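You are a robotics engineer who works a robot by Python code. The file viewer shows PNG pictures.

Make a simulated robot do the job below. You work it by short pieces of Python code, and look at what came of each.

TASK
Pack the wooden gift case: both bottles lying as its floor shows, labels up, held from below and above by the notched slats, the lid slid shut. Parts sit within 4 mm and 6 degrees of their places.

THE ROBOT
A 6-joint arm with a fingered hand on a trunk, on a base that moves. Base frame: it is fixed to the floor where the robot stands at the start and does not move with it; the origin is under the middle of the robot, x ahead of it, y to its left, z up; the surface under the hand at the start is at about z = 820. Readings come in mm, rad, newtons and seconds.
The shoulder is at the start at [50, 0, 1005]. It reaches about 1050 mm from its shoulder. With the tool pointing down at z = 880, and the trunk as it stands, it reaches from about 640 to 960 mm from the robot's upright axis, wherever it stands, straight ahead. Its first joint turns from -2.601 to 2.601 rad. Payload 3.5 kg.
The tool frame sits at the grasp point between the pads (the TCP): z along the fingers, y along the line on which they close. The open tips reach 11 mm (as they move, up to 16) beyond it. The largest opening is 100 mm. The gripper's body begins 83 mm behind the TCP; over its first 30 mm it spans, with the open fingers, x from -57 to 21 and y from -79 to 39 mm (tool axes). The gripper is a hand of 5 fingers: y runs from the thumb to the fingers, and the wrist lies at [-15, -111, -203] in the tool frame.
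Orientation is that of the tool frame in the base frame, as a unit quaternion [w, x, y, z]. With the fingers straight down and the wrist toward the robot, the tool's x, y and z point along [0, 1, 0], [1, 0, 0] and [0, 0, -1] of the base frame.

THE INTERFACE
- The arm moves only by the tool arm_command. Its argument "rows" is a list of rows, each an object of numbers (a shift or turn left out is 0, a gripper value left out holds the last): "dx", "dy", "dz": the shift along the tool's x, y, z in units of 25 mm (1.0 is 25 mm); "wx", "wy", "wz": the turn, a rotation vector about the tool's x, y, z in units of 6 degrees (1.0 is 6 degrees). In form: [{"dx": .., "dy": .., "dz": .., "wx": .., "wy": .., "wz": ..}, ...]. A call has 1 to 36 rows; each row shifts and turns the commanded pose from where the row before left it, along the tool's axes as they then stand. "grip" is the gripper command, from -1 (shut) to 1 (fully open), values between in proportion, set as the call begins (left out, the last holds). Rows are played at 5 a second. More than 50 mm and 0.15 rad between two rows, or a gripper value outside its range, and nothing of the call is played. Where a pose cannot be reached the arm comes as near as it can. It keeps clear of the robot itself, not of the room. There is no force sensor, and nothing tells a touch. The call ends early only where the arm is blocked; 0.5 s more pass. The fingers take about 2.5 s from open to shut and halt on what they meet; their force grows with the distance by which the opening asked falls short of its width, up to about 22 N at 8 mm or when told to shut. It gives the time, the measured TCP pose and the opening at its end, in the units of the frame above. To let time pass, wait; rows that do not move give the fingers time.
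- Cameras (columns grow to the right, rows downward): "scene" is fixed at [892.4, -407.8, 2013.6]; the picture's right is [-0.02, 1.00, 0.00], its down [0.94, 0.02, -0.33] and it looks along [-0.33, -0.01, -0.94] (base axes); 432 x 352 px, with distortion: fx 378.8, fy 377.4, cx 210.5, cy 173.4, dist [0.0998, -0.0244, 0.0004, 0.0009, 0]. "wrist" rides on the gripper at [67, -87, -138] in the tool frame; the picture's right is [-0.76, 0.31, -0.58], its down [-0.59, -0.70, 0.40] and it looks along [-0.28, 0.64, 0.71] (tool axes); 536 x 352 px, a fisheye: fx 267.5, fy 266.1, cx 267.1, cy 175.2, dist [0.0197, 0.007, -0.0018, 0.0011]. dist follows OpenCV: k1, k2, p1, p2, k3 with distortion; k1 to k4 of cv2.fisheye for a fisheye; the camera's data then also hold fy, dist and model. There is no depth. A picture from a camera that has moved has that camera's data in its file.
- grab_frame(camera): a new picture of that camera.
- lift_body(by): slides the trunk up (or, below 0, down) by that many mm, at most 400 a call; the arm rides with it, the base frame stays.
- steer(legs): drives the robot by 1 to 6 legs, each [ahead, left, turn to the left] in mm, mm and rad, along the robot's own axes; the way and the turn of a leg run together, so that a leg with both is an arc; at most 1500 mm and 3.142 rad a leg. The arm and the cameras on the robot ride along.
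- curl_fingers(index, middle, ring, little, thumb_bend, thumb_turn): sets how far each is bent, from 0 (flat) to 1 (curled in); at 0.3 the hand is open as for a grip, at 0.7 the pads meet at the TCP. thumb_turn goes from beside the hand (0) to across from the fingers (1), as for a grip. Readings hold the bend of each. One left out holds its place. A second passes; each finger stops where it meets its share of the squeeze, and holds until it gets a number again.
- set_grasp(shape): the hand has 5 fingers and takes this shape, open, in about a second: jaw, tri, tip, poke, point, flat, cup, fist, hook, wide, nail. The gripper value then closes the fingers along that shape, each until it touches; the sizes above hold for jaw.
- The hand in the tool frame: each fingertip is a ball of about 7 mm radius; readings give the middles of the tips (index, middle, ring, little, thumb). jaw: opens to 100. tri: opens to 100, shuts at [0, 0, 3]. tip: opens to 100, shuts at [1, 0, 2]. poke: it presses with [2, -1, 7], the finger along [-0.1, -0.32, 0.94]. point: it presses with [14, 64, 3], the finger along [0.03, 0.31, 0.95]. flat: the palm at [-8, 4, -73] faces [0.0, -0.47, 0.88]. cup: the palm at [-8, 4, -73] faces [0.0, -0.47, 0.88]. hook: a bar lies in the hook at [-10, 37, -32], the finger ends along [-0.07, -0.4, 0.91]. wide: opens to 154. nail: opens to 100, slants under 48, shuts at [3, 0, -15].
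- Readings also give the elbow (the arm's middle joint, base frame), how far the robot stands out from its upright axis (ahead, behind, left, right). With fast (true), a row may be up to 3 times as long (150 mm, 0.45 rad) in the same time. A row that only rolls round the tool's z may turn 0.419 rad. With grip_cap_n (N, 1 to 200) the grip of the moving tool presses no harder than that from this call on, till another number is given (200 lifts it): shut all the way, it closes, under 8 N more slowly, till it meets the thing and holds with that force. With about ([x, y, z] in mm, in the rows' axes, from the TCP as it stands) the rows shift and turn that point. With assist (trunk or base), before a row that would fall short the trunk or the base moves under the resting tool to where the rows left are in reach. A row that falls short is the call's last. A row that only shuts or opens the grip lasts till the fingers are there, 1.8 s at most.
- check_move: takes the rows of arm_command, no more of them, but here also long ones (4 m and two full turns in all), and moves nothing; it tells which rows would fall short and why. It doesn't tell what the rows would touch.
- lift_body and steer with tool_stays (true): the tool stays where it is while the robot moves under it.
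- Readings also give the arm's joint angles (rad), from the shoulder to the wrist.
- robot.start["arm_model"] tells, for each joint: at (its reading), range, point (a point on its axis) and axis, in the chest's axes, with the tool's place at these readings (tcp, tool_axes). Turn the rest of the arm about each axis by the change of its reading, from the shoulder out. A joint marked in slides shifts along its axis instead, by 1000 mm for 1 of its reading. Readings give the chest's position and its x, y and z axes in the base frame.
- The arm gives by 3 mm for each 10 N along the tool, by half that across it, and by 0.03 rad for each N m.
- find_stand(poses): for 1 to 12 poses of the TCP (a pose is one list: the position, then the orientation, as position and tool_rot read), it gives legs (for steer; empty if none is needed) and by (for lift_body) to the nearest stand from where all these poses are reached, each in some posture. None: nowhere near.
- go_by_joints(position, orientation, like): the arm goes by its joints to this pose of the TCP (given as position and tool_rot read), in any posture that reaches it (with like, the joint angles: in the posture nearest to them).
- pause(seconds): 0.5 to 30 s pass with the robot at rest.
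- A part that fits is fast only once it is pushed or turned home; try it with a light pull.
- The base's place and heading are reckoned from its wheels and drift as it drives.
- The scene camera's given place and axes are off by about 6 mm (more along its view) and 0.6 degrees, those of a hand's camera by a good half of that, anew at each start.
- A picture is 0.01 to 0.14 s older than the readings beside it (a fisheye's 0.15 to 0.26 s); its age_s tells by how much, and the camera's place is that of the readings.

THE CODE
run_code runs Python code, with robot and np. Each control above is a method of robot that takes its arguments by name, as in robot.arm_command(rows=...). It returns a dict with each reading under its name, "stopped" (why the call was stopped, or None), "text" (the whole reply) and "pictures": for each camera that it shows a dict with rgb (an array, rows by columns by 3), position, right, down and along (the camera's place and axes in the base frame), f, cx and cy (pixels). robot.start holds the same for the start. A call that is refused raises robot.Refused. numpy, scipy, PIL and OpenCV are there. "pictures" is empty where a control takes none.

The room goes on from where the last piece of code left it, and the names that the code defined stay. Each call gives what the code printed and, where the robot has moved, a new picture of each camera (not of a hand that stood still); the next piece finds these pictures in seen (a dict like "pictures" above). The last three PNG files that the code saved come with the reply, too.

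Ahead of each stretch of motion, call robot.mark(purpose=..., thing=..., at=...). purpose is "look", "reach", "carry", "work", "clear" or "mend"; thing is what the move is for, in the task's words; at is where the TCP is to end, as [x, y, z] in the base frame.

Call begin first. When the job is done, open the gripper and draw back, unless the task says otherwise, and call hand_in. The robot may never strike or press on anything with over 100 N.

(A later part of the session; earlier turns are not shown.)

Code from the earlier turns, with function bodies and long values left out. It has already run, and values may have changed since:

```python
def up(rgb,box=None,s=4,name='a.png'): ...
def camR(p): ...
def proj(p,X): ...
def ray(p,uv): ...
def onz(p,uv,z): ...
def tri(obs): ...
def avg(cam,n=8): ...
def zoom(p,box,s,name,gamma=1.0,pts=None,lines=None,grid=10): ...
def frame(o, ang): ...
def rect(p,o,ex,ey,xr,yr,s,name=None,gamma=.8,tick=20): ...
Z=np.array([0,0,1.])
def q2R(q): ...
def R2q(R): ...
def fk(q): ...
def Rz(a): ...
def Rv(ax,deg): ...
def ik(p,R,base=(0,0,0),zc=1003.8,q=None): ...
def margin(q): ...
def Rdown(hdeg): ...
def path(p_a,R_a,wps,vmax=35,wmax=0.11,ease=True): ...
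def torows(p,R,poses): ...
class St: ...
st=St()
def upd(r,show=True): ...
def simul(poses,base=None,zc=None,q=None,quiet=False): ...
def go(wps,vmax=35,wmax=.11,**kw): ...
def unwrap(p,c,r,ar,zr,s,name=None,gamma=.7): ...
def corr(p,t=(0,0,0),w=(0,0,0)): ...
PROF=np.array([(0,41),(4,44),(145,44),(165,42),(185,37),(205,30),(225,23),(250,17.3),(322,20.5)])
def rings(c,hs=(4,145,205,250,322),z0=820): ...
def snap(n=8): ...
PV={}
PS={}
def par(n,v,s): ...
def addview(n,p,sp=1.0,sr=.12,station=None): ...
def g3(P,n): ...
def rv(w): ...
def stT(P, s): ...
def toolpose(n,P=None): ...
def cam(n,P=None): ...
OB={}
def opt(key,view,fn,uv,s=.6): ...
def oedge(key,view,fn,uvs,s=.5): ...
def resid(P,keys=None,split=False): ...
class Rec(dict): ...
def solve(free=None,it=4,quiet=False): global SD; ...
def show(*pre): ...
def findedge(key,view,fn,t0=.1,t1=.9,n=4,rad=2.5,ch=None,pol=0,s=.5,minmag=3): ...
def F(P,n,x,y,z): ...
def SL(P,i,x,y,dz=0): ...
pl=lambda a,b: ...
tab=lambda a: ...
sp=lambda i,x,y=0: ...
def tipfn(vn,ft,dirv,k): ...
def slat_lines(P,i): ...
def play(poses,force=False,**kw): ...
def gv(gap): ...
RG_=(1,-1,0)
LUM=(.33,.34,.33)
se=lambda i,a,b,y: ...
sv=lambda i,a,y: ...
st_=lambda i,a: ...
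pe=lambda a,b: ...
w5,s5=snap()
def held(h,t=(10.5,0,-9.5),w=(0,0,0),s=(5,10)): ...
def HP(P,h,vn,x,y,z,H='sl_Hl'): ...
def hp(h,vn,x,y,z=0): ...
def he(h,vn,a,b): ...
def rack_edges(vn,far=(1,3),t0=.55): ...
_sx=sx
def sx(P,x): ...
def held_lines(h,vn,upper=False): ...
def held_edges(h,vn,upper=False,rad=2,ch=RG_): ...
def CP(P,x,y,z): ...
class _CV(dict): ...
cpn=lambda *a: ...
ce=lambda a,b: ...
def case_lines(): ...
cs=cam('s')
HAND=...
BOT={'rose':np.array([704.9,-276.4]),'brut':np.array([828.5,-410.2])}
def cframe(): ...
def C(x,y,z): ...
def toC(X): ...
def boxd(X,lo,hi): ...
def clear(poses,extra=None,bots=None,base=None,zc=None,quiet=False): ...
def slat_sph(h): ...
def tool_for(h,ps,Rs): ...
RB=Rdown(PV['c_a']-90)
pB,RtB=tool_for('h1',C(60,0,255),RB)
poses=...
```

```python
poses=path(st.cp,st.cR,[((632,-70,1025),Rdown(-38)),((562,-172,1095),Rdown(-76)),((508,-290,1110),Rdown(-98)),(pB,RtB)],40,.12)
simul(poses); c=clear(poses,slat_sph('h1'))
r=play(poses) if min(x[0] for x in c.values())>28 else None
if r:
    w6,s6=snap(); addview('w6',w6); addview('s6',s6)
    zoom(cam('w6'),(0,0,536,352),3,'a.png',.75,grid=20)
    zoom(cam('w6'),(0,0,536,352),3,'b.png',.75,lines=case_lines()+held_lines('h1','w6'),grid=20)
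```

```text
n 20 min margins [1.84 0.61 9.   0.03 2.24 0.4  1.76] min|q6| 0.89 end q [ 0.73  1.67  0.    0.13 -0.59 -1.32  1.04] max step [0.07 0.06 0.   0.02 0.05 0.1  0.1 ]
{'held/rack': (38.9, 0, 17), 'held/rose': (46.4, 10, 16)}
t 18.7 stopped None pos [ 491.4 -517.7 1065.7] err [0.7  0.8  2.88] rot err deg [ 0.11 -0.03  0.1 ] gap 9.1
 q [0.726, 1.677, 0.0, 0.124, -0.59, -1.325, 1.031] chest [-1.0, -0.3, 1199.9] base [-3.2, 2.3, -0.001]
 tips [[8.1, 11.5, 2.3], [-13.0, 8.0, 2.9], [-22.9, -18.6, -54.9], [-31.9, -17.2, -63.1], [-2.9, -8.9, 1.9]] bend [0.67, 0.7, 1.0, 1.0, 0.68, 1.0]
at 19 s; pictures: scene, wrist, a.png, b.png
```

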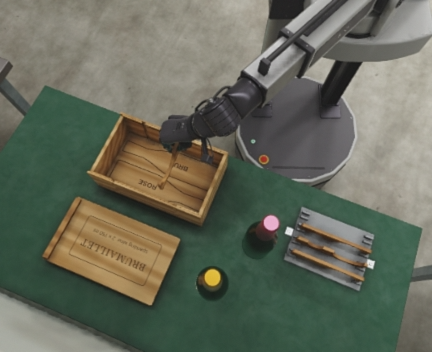

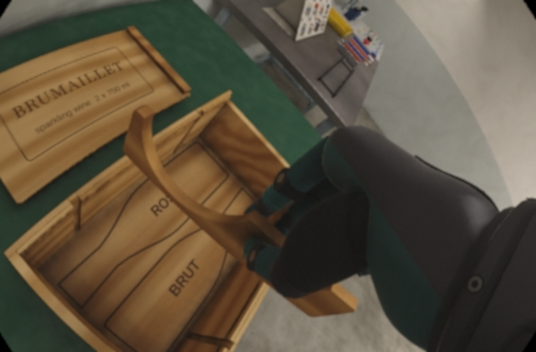

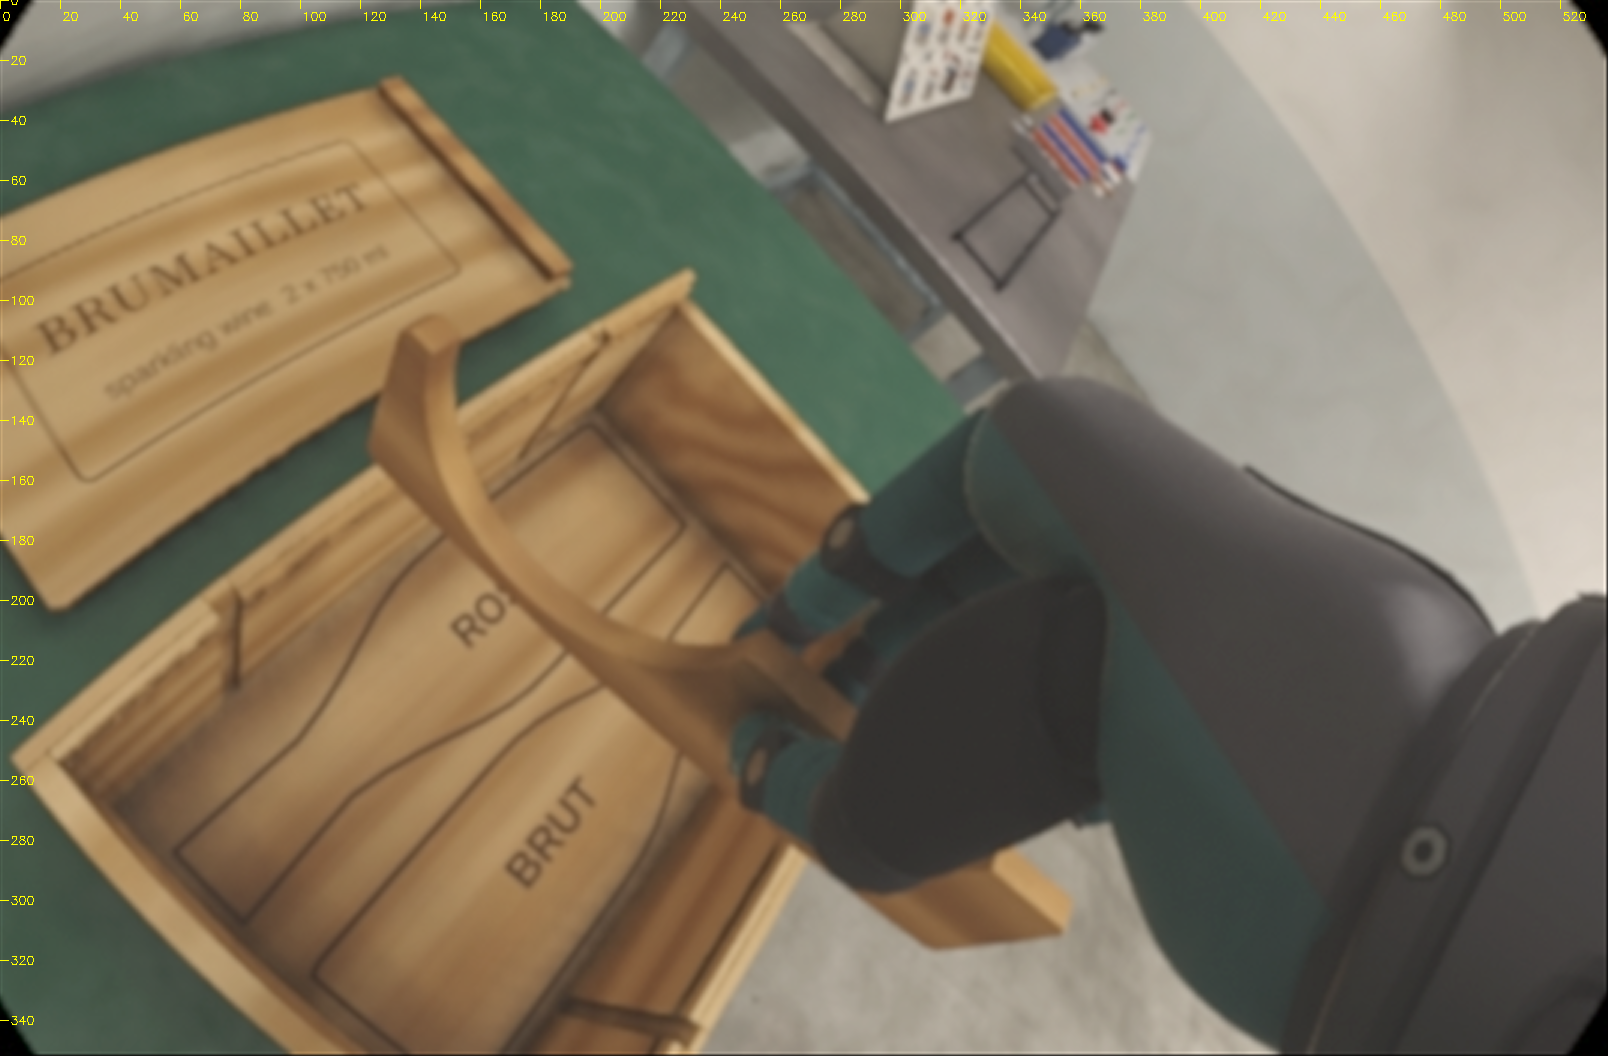

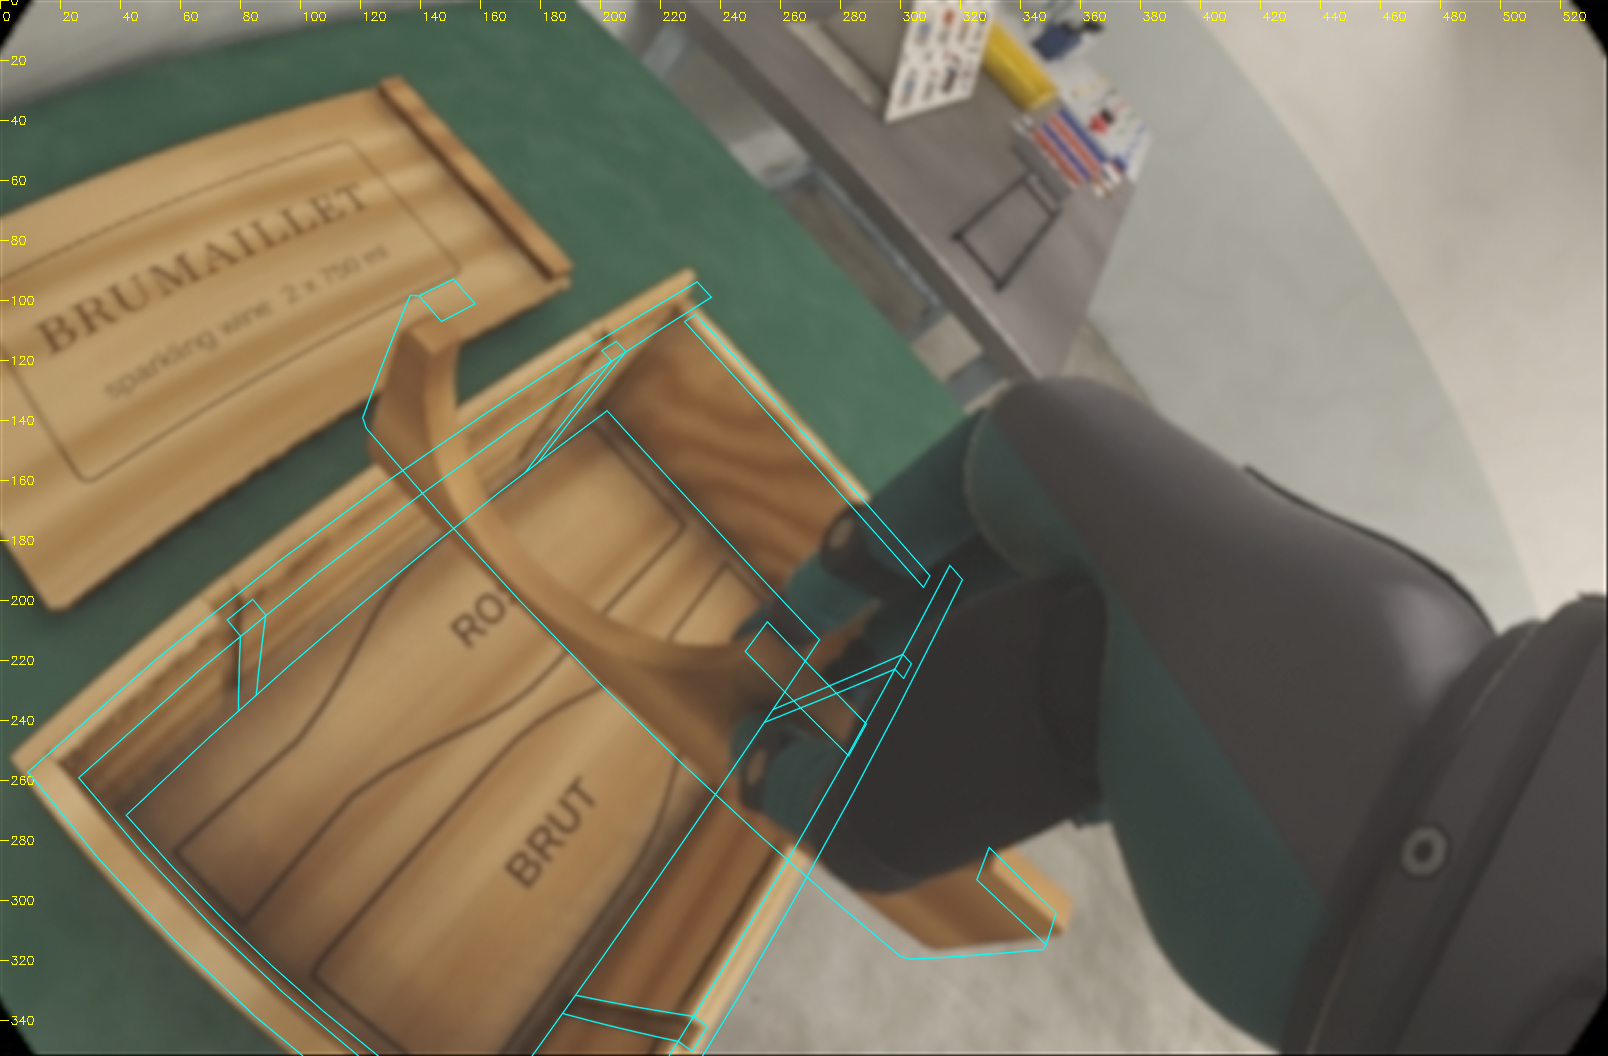

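```python
c6=cam('w6')
zoom(c6,(0,175,130,330),9,'a.png',.8)
zoom(c6,(110,70,300,220),8,'b.png',.8)
zoom(c6,(150,255,370,352),7,'c.png',.8);
```

```text
at 19 s; pictures: a.png, b.png, c.png
```

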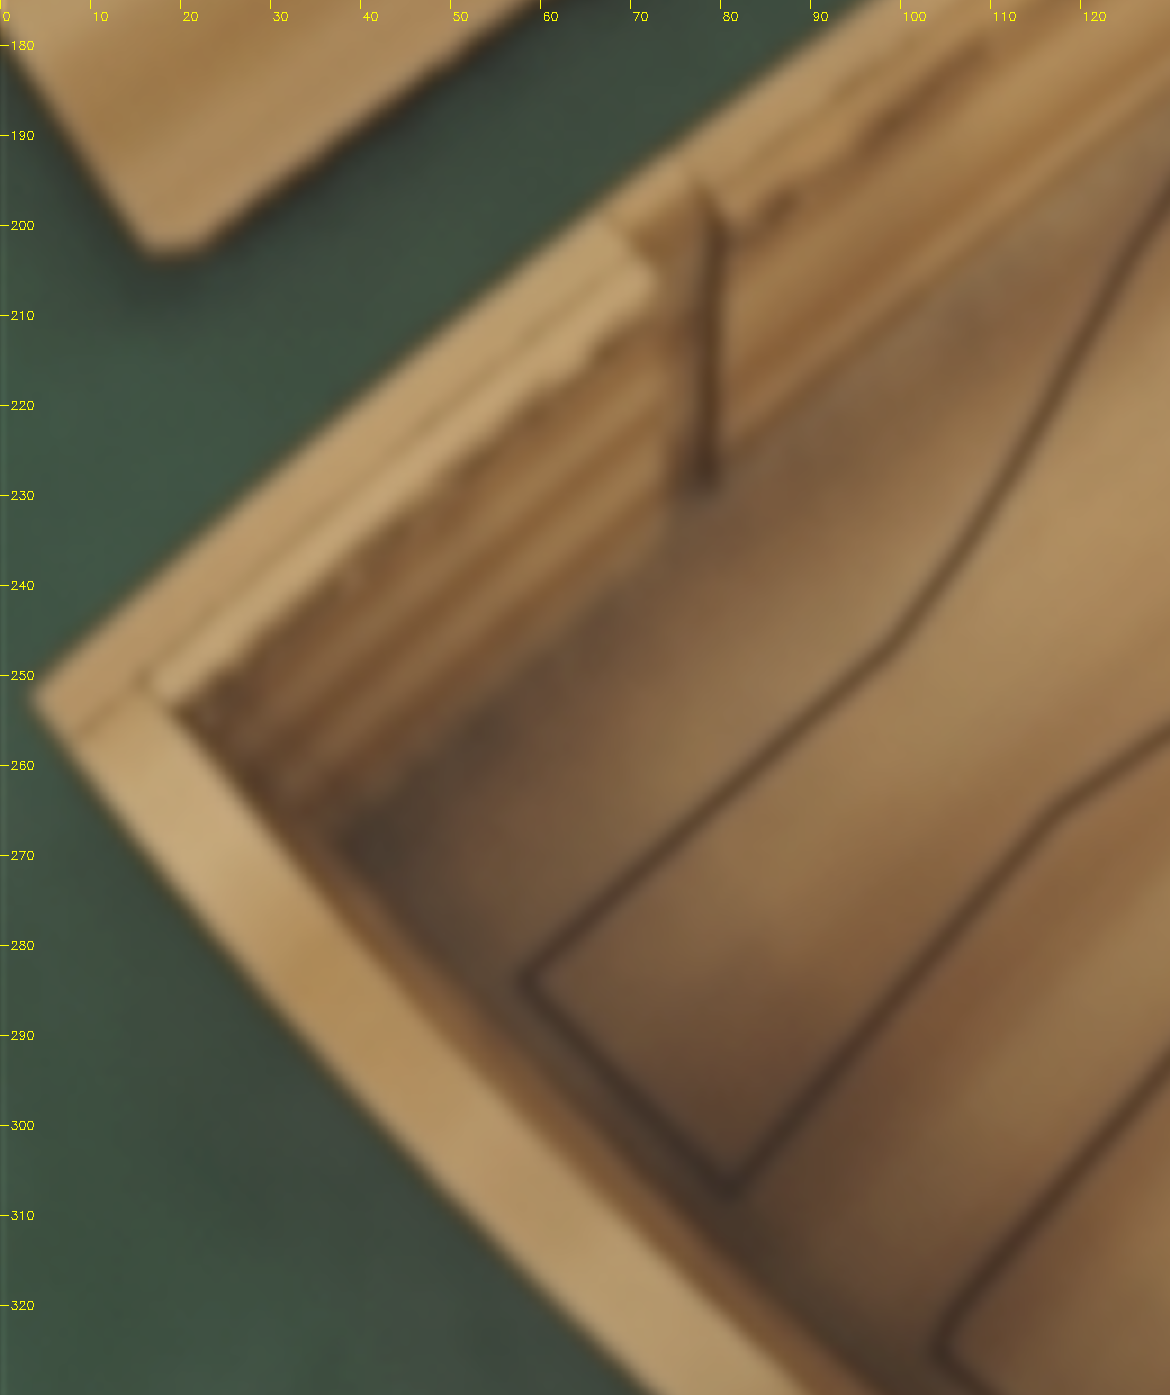

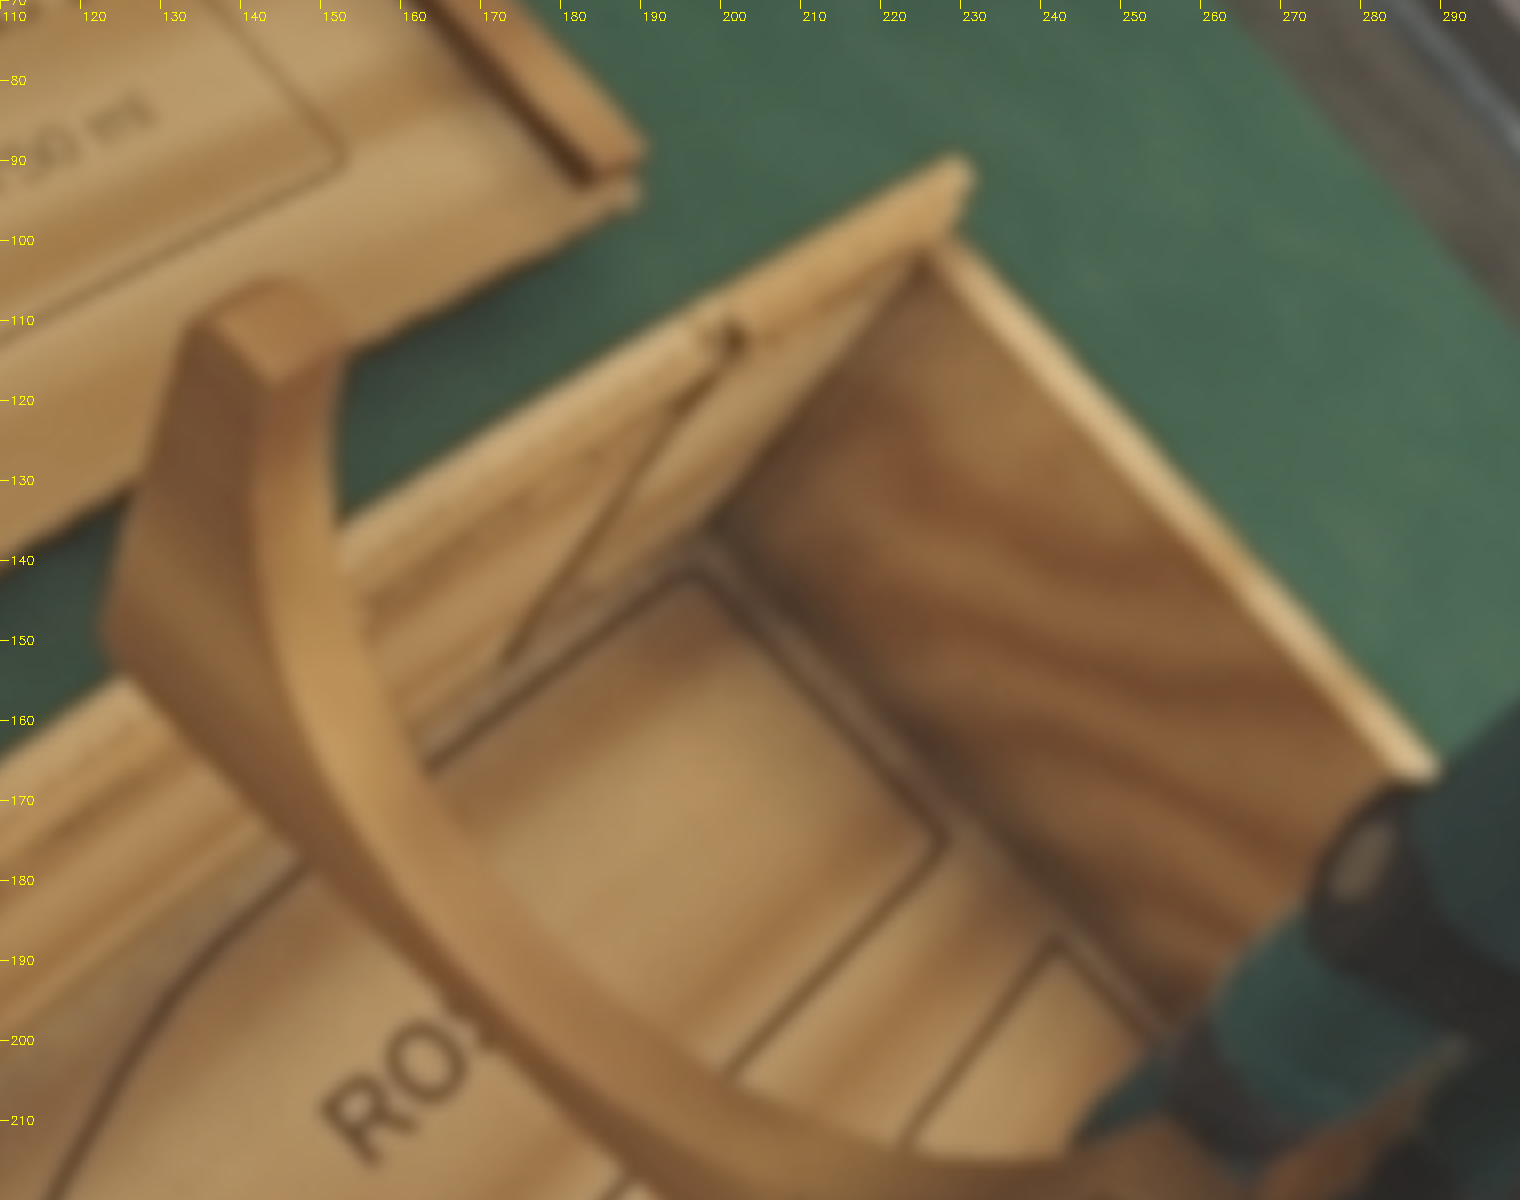

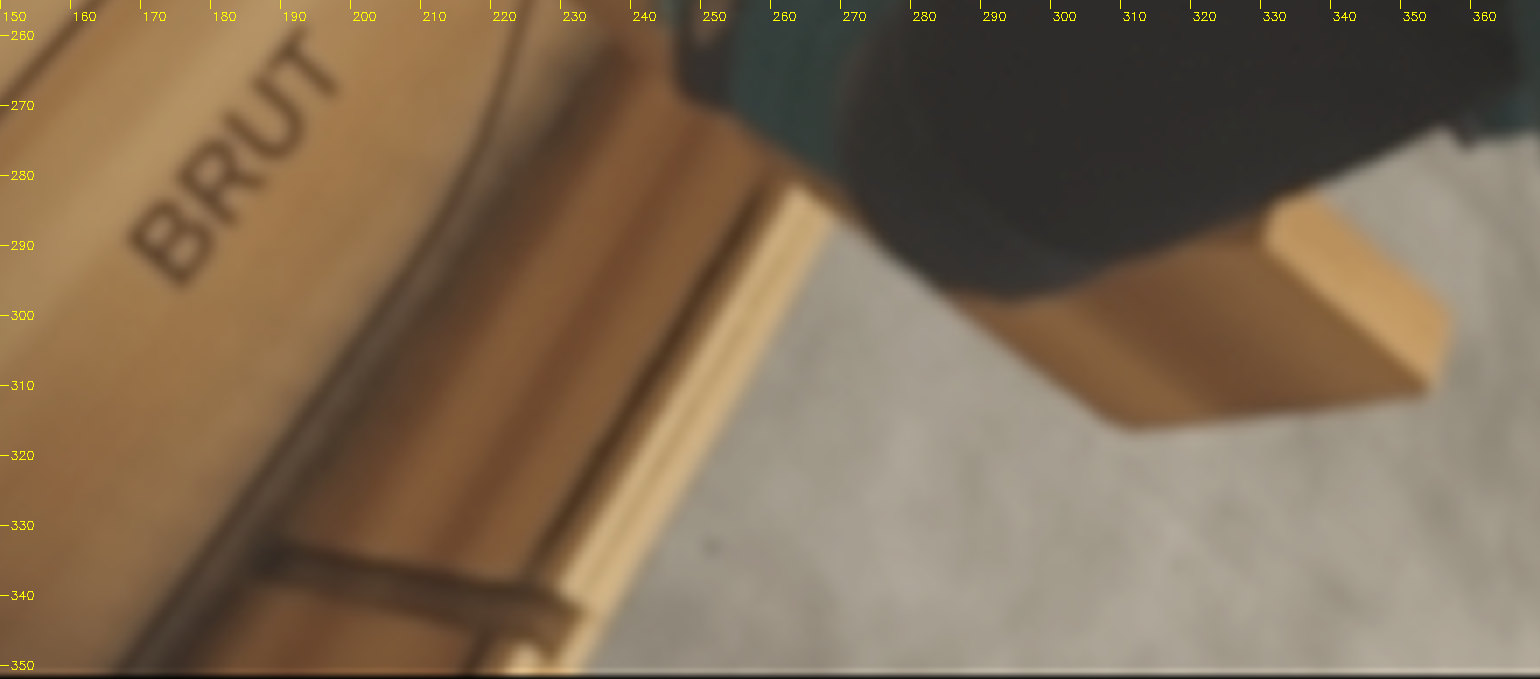

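```python
par('c_bl',161,5); par('c_bv',49,3); par('c_br',43.5,3); par('c_nr',20,3); par('c_bo',0,1)
L=[(('bo+bl','bv+nr','F'),(58.2,284)),(('bo+bl','bv-nr','F'),(81,307.3)),(('bo-bl','bv+br','F'),(196.8,141.1)),(('bo-bl','bv-br','F'),(228.5,175.3)),(('bo-bl','-bv+nr','F'),(241.8,187.3)),(('bo+bl','-bv+br','F'),(103.5,324.8)),
(('L','W','H'),(2.8,252.7)),(('L-TE','W-T','H'),(18.5,254.3)),(('-L','W','H'),(229.8,89)),(('A+gw','W-T','H'),(73.3,207)),(('A-gw','W-T','H'),(80.3,200.5)),(('A-gw','-W+T','H'),(229,340)),(('A-gw','-W+T-gd','H'),(233.8,342.5)),(('A+gw','-W+T','H'),(224.5,346.5)),(('A-gw','-W+T','F'),(188,332)),(('A-gw','W-T','F'),(80,228)),(('B-gw','W-T','F'),(175,152.5))]
for j,(a,uv) in enumerate(L): opt('c6_%d'%j,'w6',cpn(*a),uv,.7 if j<9 else 1.2)
for j,(a,uv) in enumerate([(('bo-bl','bv-br','F'),(117.6,159.3)),(('bo-bl','-bv+nr','F'),(122.2,149.9)),(('bo-bl','-bv-nr','F'),(128,140.1))]): opt('csd_%d'%j,'s',cpn(*a),uv,.5)
PS['c_A']=10;PS['c_B']=10
OB['sym']=('f',None,lambda P:P['c_A']+P['c_B'],None,1.5)
solve()
far=ce(('L','W','H'),('-L','W','H')); near=ce(('L','-W','H'),('-L','-W','H')); endp=ce(('L','W','H'),('L','-W','H')); endm=ce(('-L','W','E'),('-L','-W','E'))
fari=ce(('L','W-T','H'),('-L','W-T','H')); neari=ce(('L','-W+T','H'),('-L','-W+T','H')); endpi=ce(('L-TE','W','H'),('L-TE','-W','H')); endmi=ce(('-L+TE','W','E'),('-L+TE','-W','E'))
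def ed(vn,name,t0,t1,n=4,k='',**kw): kw.setdefault('ch',LUM); return findedge(vn+name+k,vn,globals()[name],t0,t1,n,**kw)
ed('w6','far',.03,.42,5); ed('w6','far',.55,.95,4,k='2'); ed('w6','endp',.03,.45); ed('w6','endpi',.08,.45); ed('w6','endm',.1,.7,rad=4); ed('w6','near',.25,.5,ch=(1,0,-1)); ed('w6','neari',.28,.5); ed('w6','fari',.04,.2,2)
ed('s','far',.03,.97,6,rad=1.5); ed('s','endp',.05,.95,rad=1.2); ed('s','endpi',.1,.9,rad=1.5); ed('s','endm',.12,.9,rad=2); ed('s','endmi',.12,.9,rad=2); ed('s','near',.05,.95,6,ch=(1,0,-1),rad=1.5); ed('s','neari',.05,.9,6,rad=1.5)
findedge('sfarb','s',ce(('L','W',0),('-L','W',0)),.03,.97,6,rad=1.5,ch=(1,-.5,0),s=.8)
solve(); ed('w6','endmi',.1,.7,rad=2.5); ed('w6','endm',.1,.7,rad=2.5)
held('h2',g3(PV,'h1t'),g3(PV,'h1w'))
for j,(a,uv) in enumerate([(('d',-1),(144.3,117.8)),(('d',1),(153.5,112.5)),(('a',-1),(330.3,289.3)),(('Lb',-1),(136,110)),(('-Lb',-1),(354,310.8)),(('-Lb',1),(357.5,300.3)),(('-Lb',-1,1),(311,316.8)),(('E',-1,.96),(122.5,149))]): opt('h2_%d'%j,'w6',hp('h2','w6',*a),uv,.8)
solve(); show('wt','ww','st','sw','zt','c_','sl','h2','w6')
zoom(cam('w6'),(0,70,380,352),4,'b.png',.75,lines=case_lines()+held_lines('h2','w6'),grid=20)
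zoom(cam('s6'),(80,105,240,235),9,'a.png',0.8,lines=held_lines('h2','w6'));
```

```text
rms 0.53 worst [('w3s1f', np.float64(2.0)), ('mw2_4', np.float64(1.7)), ('c6_5', np.float64(1.5)), ('c6_15', np.float64(1.2)), ('mw0_7', np.float64(1.2)), ('cs_3', np.float64(1.1))]
rms 0.5 worst [('w3s1f', np.float64(2.0)), ('mw2_4', np.float64(1.7)), ('c6_5', np.float64(1.5)), ('c6_15', np.float64(1.3)), ('mw0_7', np.float64(1.2)), ('mw2_2', np.float64(1.1))]
rms 0.52 worst [('w3s1f', np.float64(2.0)), ('mw2_4', np.float64(1.6)), ('h2_6', np.float64(1.6)), ('c6_5', np.float64(1.5)), ('c6_15', np.float64(1.3)), ('mw0_2', np.float64(1.3))]
wtx=1.40±1.00  wwx=0.04±0.17  stx=-1.77±4.22  swx=-0.13±0.21  wty=-5.99±0.98  wwy=0.28±0.14  sty=2.82±4.29  swy=-0.24±0.21  wtz=1.14±1.63  wwz=-0.03±0.13  stz=5.33±3.53  swz=-0.22±0.16  zt=820.12±2.06  sl_L=103.02±0.31  sl_T=4.71±0.07  sl_Hl=50.89±0.66  sl_Hu=51.57±0.69  sl_a=-71.53±0.45  sl_b=-26.22±0.44  sl_c=5.06±0.49  sl_d=93.73±0.81  sl_bv=0.30±0.00  sl_E=103.72±0.74  sl_ch=2.18±0.67  c_x=486.57±1.42  c_y=-579.36±1.63  c_a=-20.79±0.19  c_L=182.00±1.01  c_W=109.70±0.60  c_T=10.46±0.27  c_H=125.54±2.03  c_F=8.71±2.45  c_E=111.20±2.04  c_A=99.93±0.85  c_B=-100.77±1.32  c_gw=4.88±0.51  c_gd=6.55±1.05  c_TE=10.33±0.28  w6tx=-0.26±0.95  w6wx=-0.02±0.11  w6ty=-0.06±0.91  w6wy=0.01±0.11  w6tz=-0.18±0.94  w6wz=-0.05±0.11  c_bl=162.38±1.05  c_bv=48.56±0.52  c_br=42.46±0.73  c_nr=20.06±0.53  c_bo=0.89±0.61  h2tx=10.29±1.26  h2wx=1.77±0.75  h2ty=5.05±1.02  h2wy=-3.44±0.78  h2tz=-8.08±1.72  h2wz=11.22±0.55
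at 19 s; pictures: b.png, a.png
```

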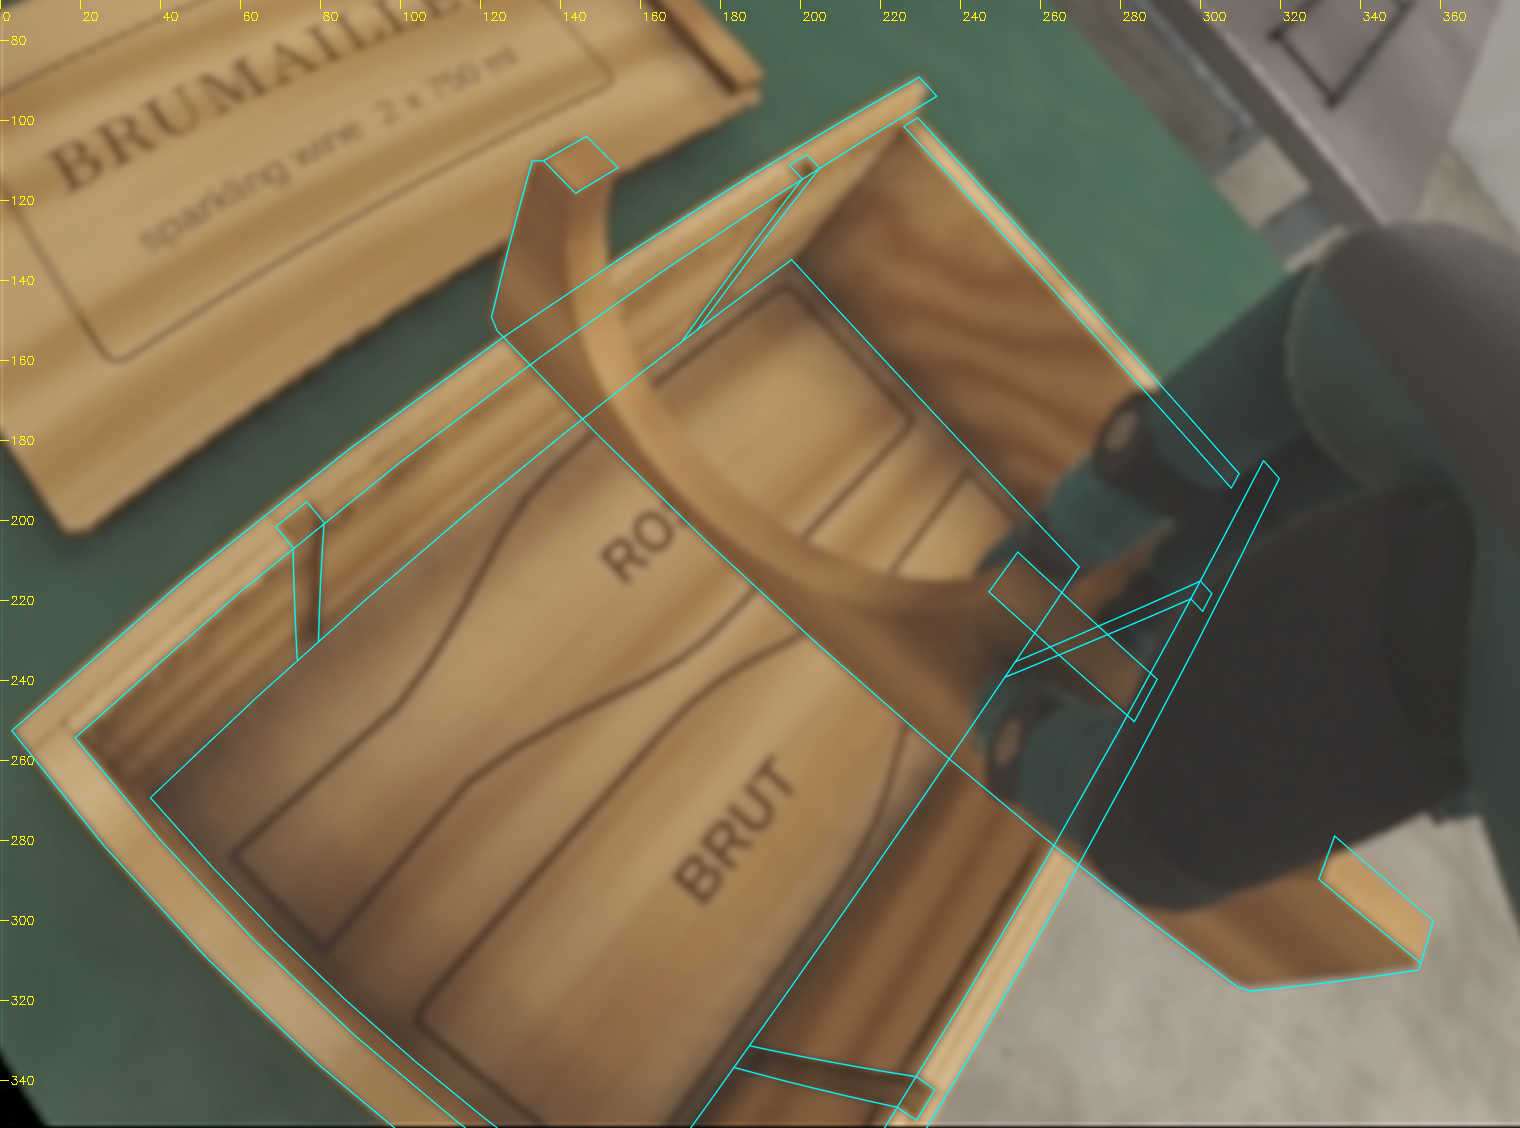

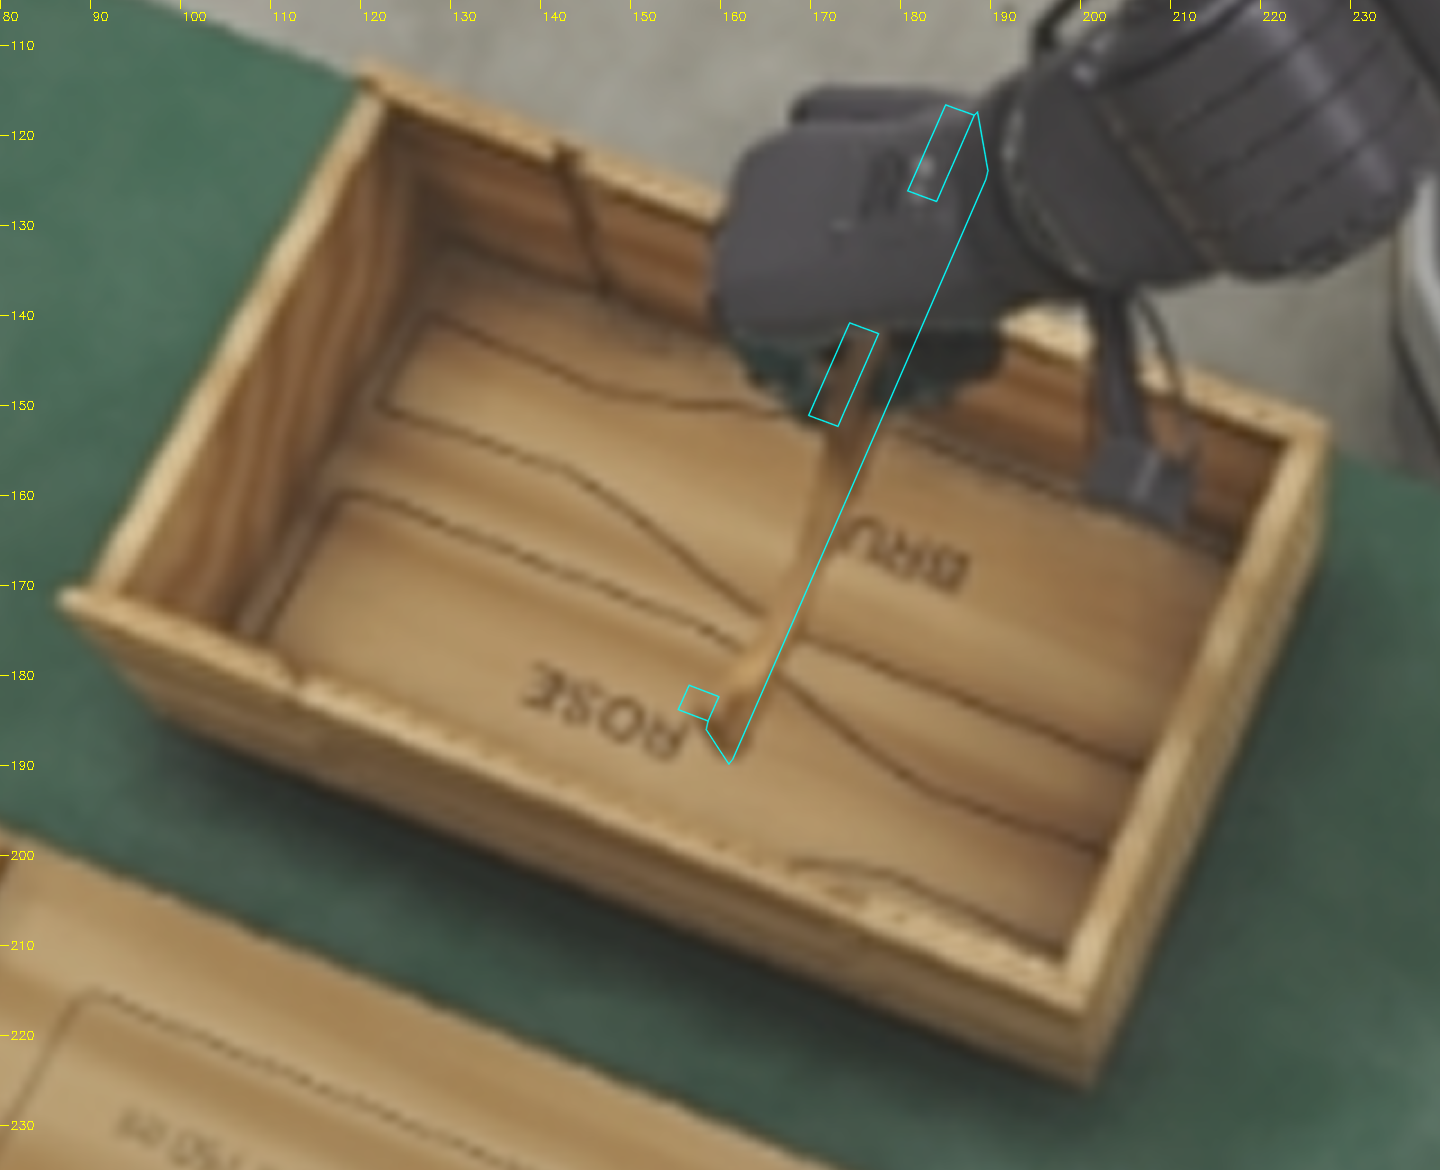

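```python
par('r_t',5.5,1); par('r_f',5.5,1)
def contact(h,tips,idx=(0,1)):
    T=np.array(tips)
    def f(P):
        y=(T-g3(P,h+'t'))@rv(g3(P,h+'w'))[:,1]
        return np.r_[y[list(idx)]-P['sl_T']-P['r_f'],y[4]+P['sl_T']+P['r_t']]
    OB[h+'con']=('f',None,f,None,1.0)
contact('h1',w5['r']['fingertips']); contact('h2',w6['r']['fingertips'])
findedge('h2sb','s6',he('h2','w6',('-E',-1,1),('E',-1,1)),.6,.95,3,rad=2.5,ch=LUM,minmag=2)
opt('h2s0','s6',hp('h2','w6','E',-1,.97),(162.3,189.8),.6)
solve(); show('wt','zt','c_','sl','h1','h2','r_')
pT,RT=tool_for('h2',C(PV['c_B'],0,PV['c_H']+PV['sl_Hl']+13),Rdown(PV['c_a']-90))
poses=path(st.cp,st.cR,[((st.cp+pT)/2+[0,0,15],RT),(pT,RT)],30); simul(poses); clear(poses,slat_sph('h2'))
r=play(poses)
w7,s7=snap(); addview('w7',w7); addview('s7',s7)
zoom(cam('w7'),(60,70,400,352),4.5,'b.png',.75,lines=case_lines()+held_lines('h2','w7'),grid=20)
zoom(cam('w7'),(60,70,400,352),4.5,'a.png',.75,grid=20)
zoom(cam('s7'),(80,105,180,205),11,'c.png',0.8,lines=held_lines('h2','w7'));
```

```text
rms 0.54 worst [('w3s1f', np.float64(2.0)), ('h2_6', np.float64(1.9)), ('mw2_4', np.float64(1.6)), ('c6_5', np.float64(1.5)), ('h2sb', np.float64(1.4)), ('c6_15', np.float64(1.4))]
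wtx=1.19±0.99  wty=-5.71±0.97  wtz=0.83±1.44  zt=820.24±2.00  sl_L=103.04±0.31  sl_T=4.70±0.07  sl_Hl=50.73±0.65  sl_Hu=51.49±0.68  sl_a=-71.33±0.44  sl_b=-26.17±0.43  sl_c=5.13±0.49  sl_d=93.77±0.78  sl_bv=0.30±0.00  h1tx=11.27±0.90  h1wx=3.04±0.59  h1ty=3.25±0.67  h1wy=1.20±0.44  h1tz=-11.45±1.56  h1wz=12.11±0.33  sl_E=103.24±0.67  sl_ch=2.03±0.63  c_x=486.63±1.39  c_y=-579.42±1.51  c_a=-20.73±0.19  c_L=182.14±0.98  c_W=109.68±0.58  c_T=10.47±0.27  c_H=125.49±2.00  c_F=8.72±2.42  c_E=111.09±2.02  c_A=100.13±0.84  c_B=-100.89±1.31  c_gw=4.88±0.51  c_gd=6.53±1.05  c_TE=10.32±0.28  c_bl=162.42±1.03  c_bv=48.57±0.51  c_br=42.50±0.72  c_nr=20.04±0.53  c_bo=0.90±0.61  h2tx=9.81±1.10  h2wx=2.06±0.73  h2ty=3.95±0.70  h2wy=-2.68±0.68  h2tz=-9.02±1.59  h2wz=10.71±0.49  r_t=5.03±0.72  r_f=4.65±0.69
n 8 min margins [1.62 0.74 9.   0.52 2.28 0.7  1.97] min|q6| 1.08 end q [ 0.95  1.57  0.    0.19 -0.51 -1.08  0.94] max step [0.04 0.02 0.   0.01 0.02 0.04 0.02]
{'held/case': (10.7, 7, 1)}
t 20.7 stopped None pos [ 444.2 -671.2 1000.2] err [ 1.93 -2.58  0.32] rot err deg [0.1  0.2  0.49] gap 6.6
 q [0.949, 1.567, 0.0, 0.195, -0.506, -1.08, 0.932] chest [-1.1, -0.7, 1199.9] base [-3.2, 2.3, -0.001]
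 tips [[7.8, 10.9, 2.6], [-13.0, 8.0, 2.9], [-22.9, -18.6, -54.9], [-31.9, -17.2, -63.1], [-2.1, -10.6, 2.4]] bend [0.67, 0.7, 1.0, 1.0, 0.68, 1.0]
at 21 s; pictures: scene, wrist, b.png, a.png, c.png
```

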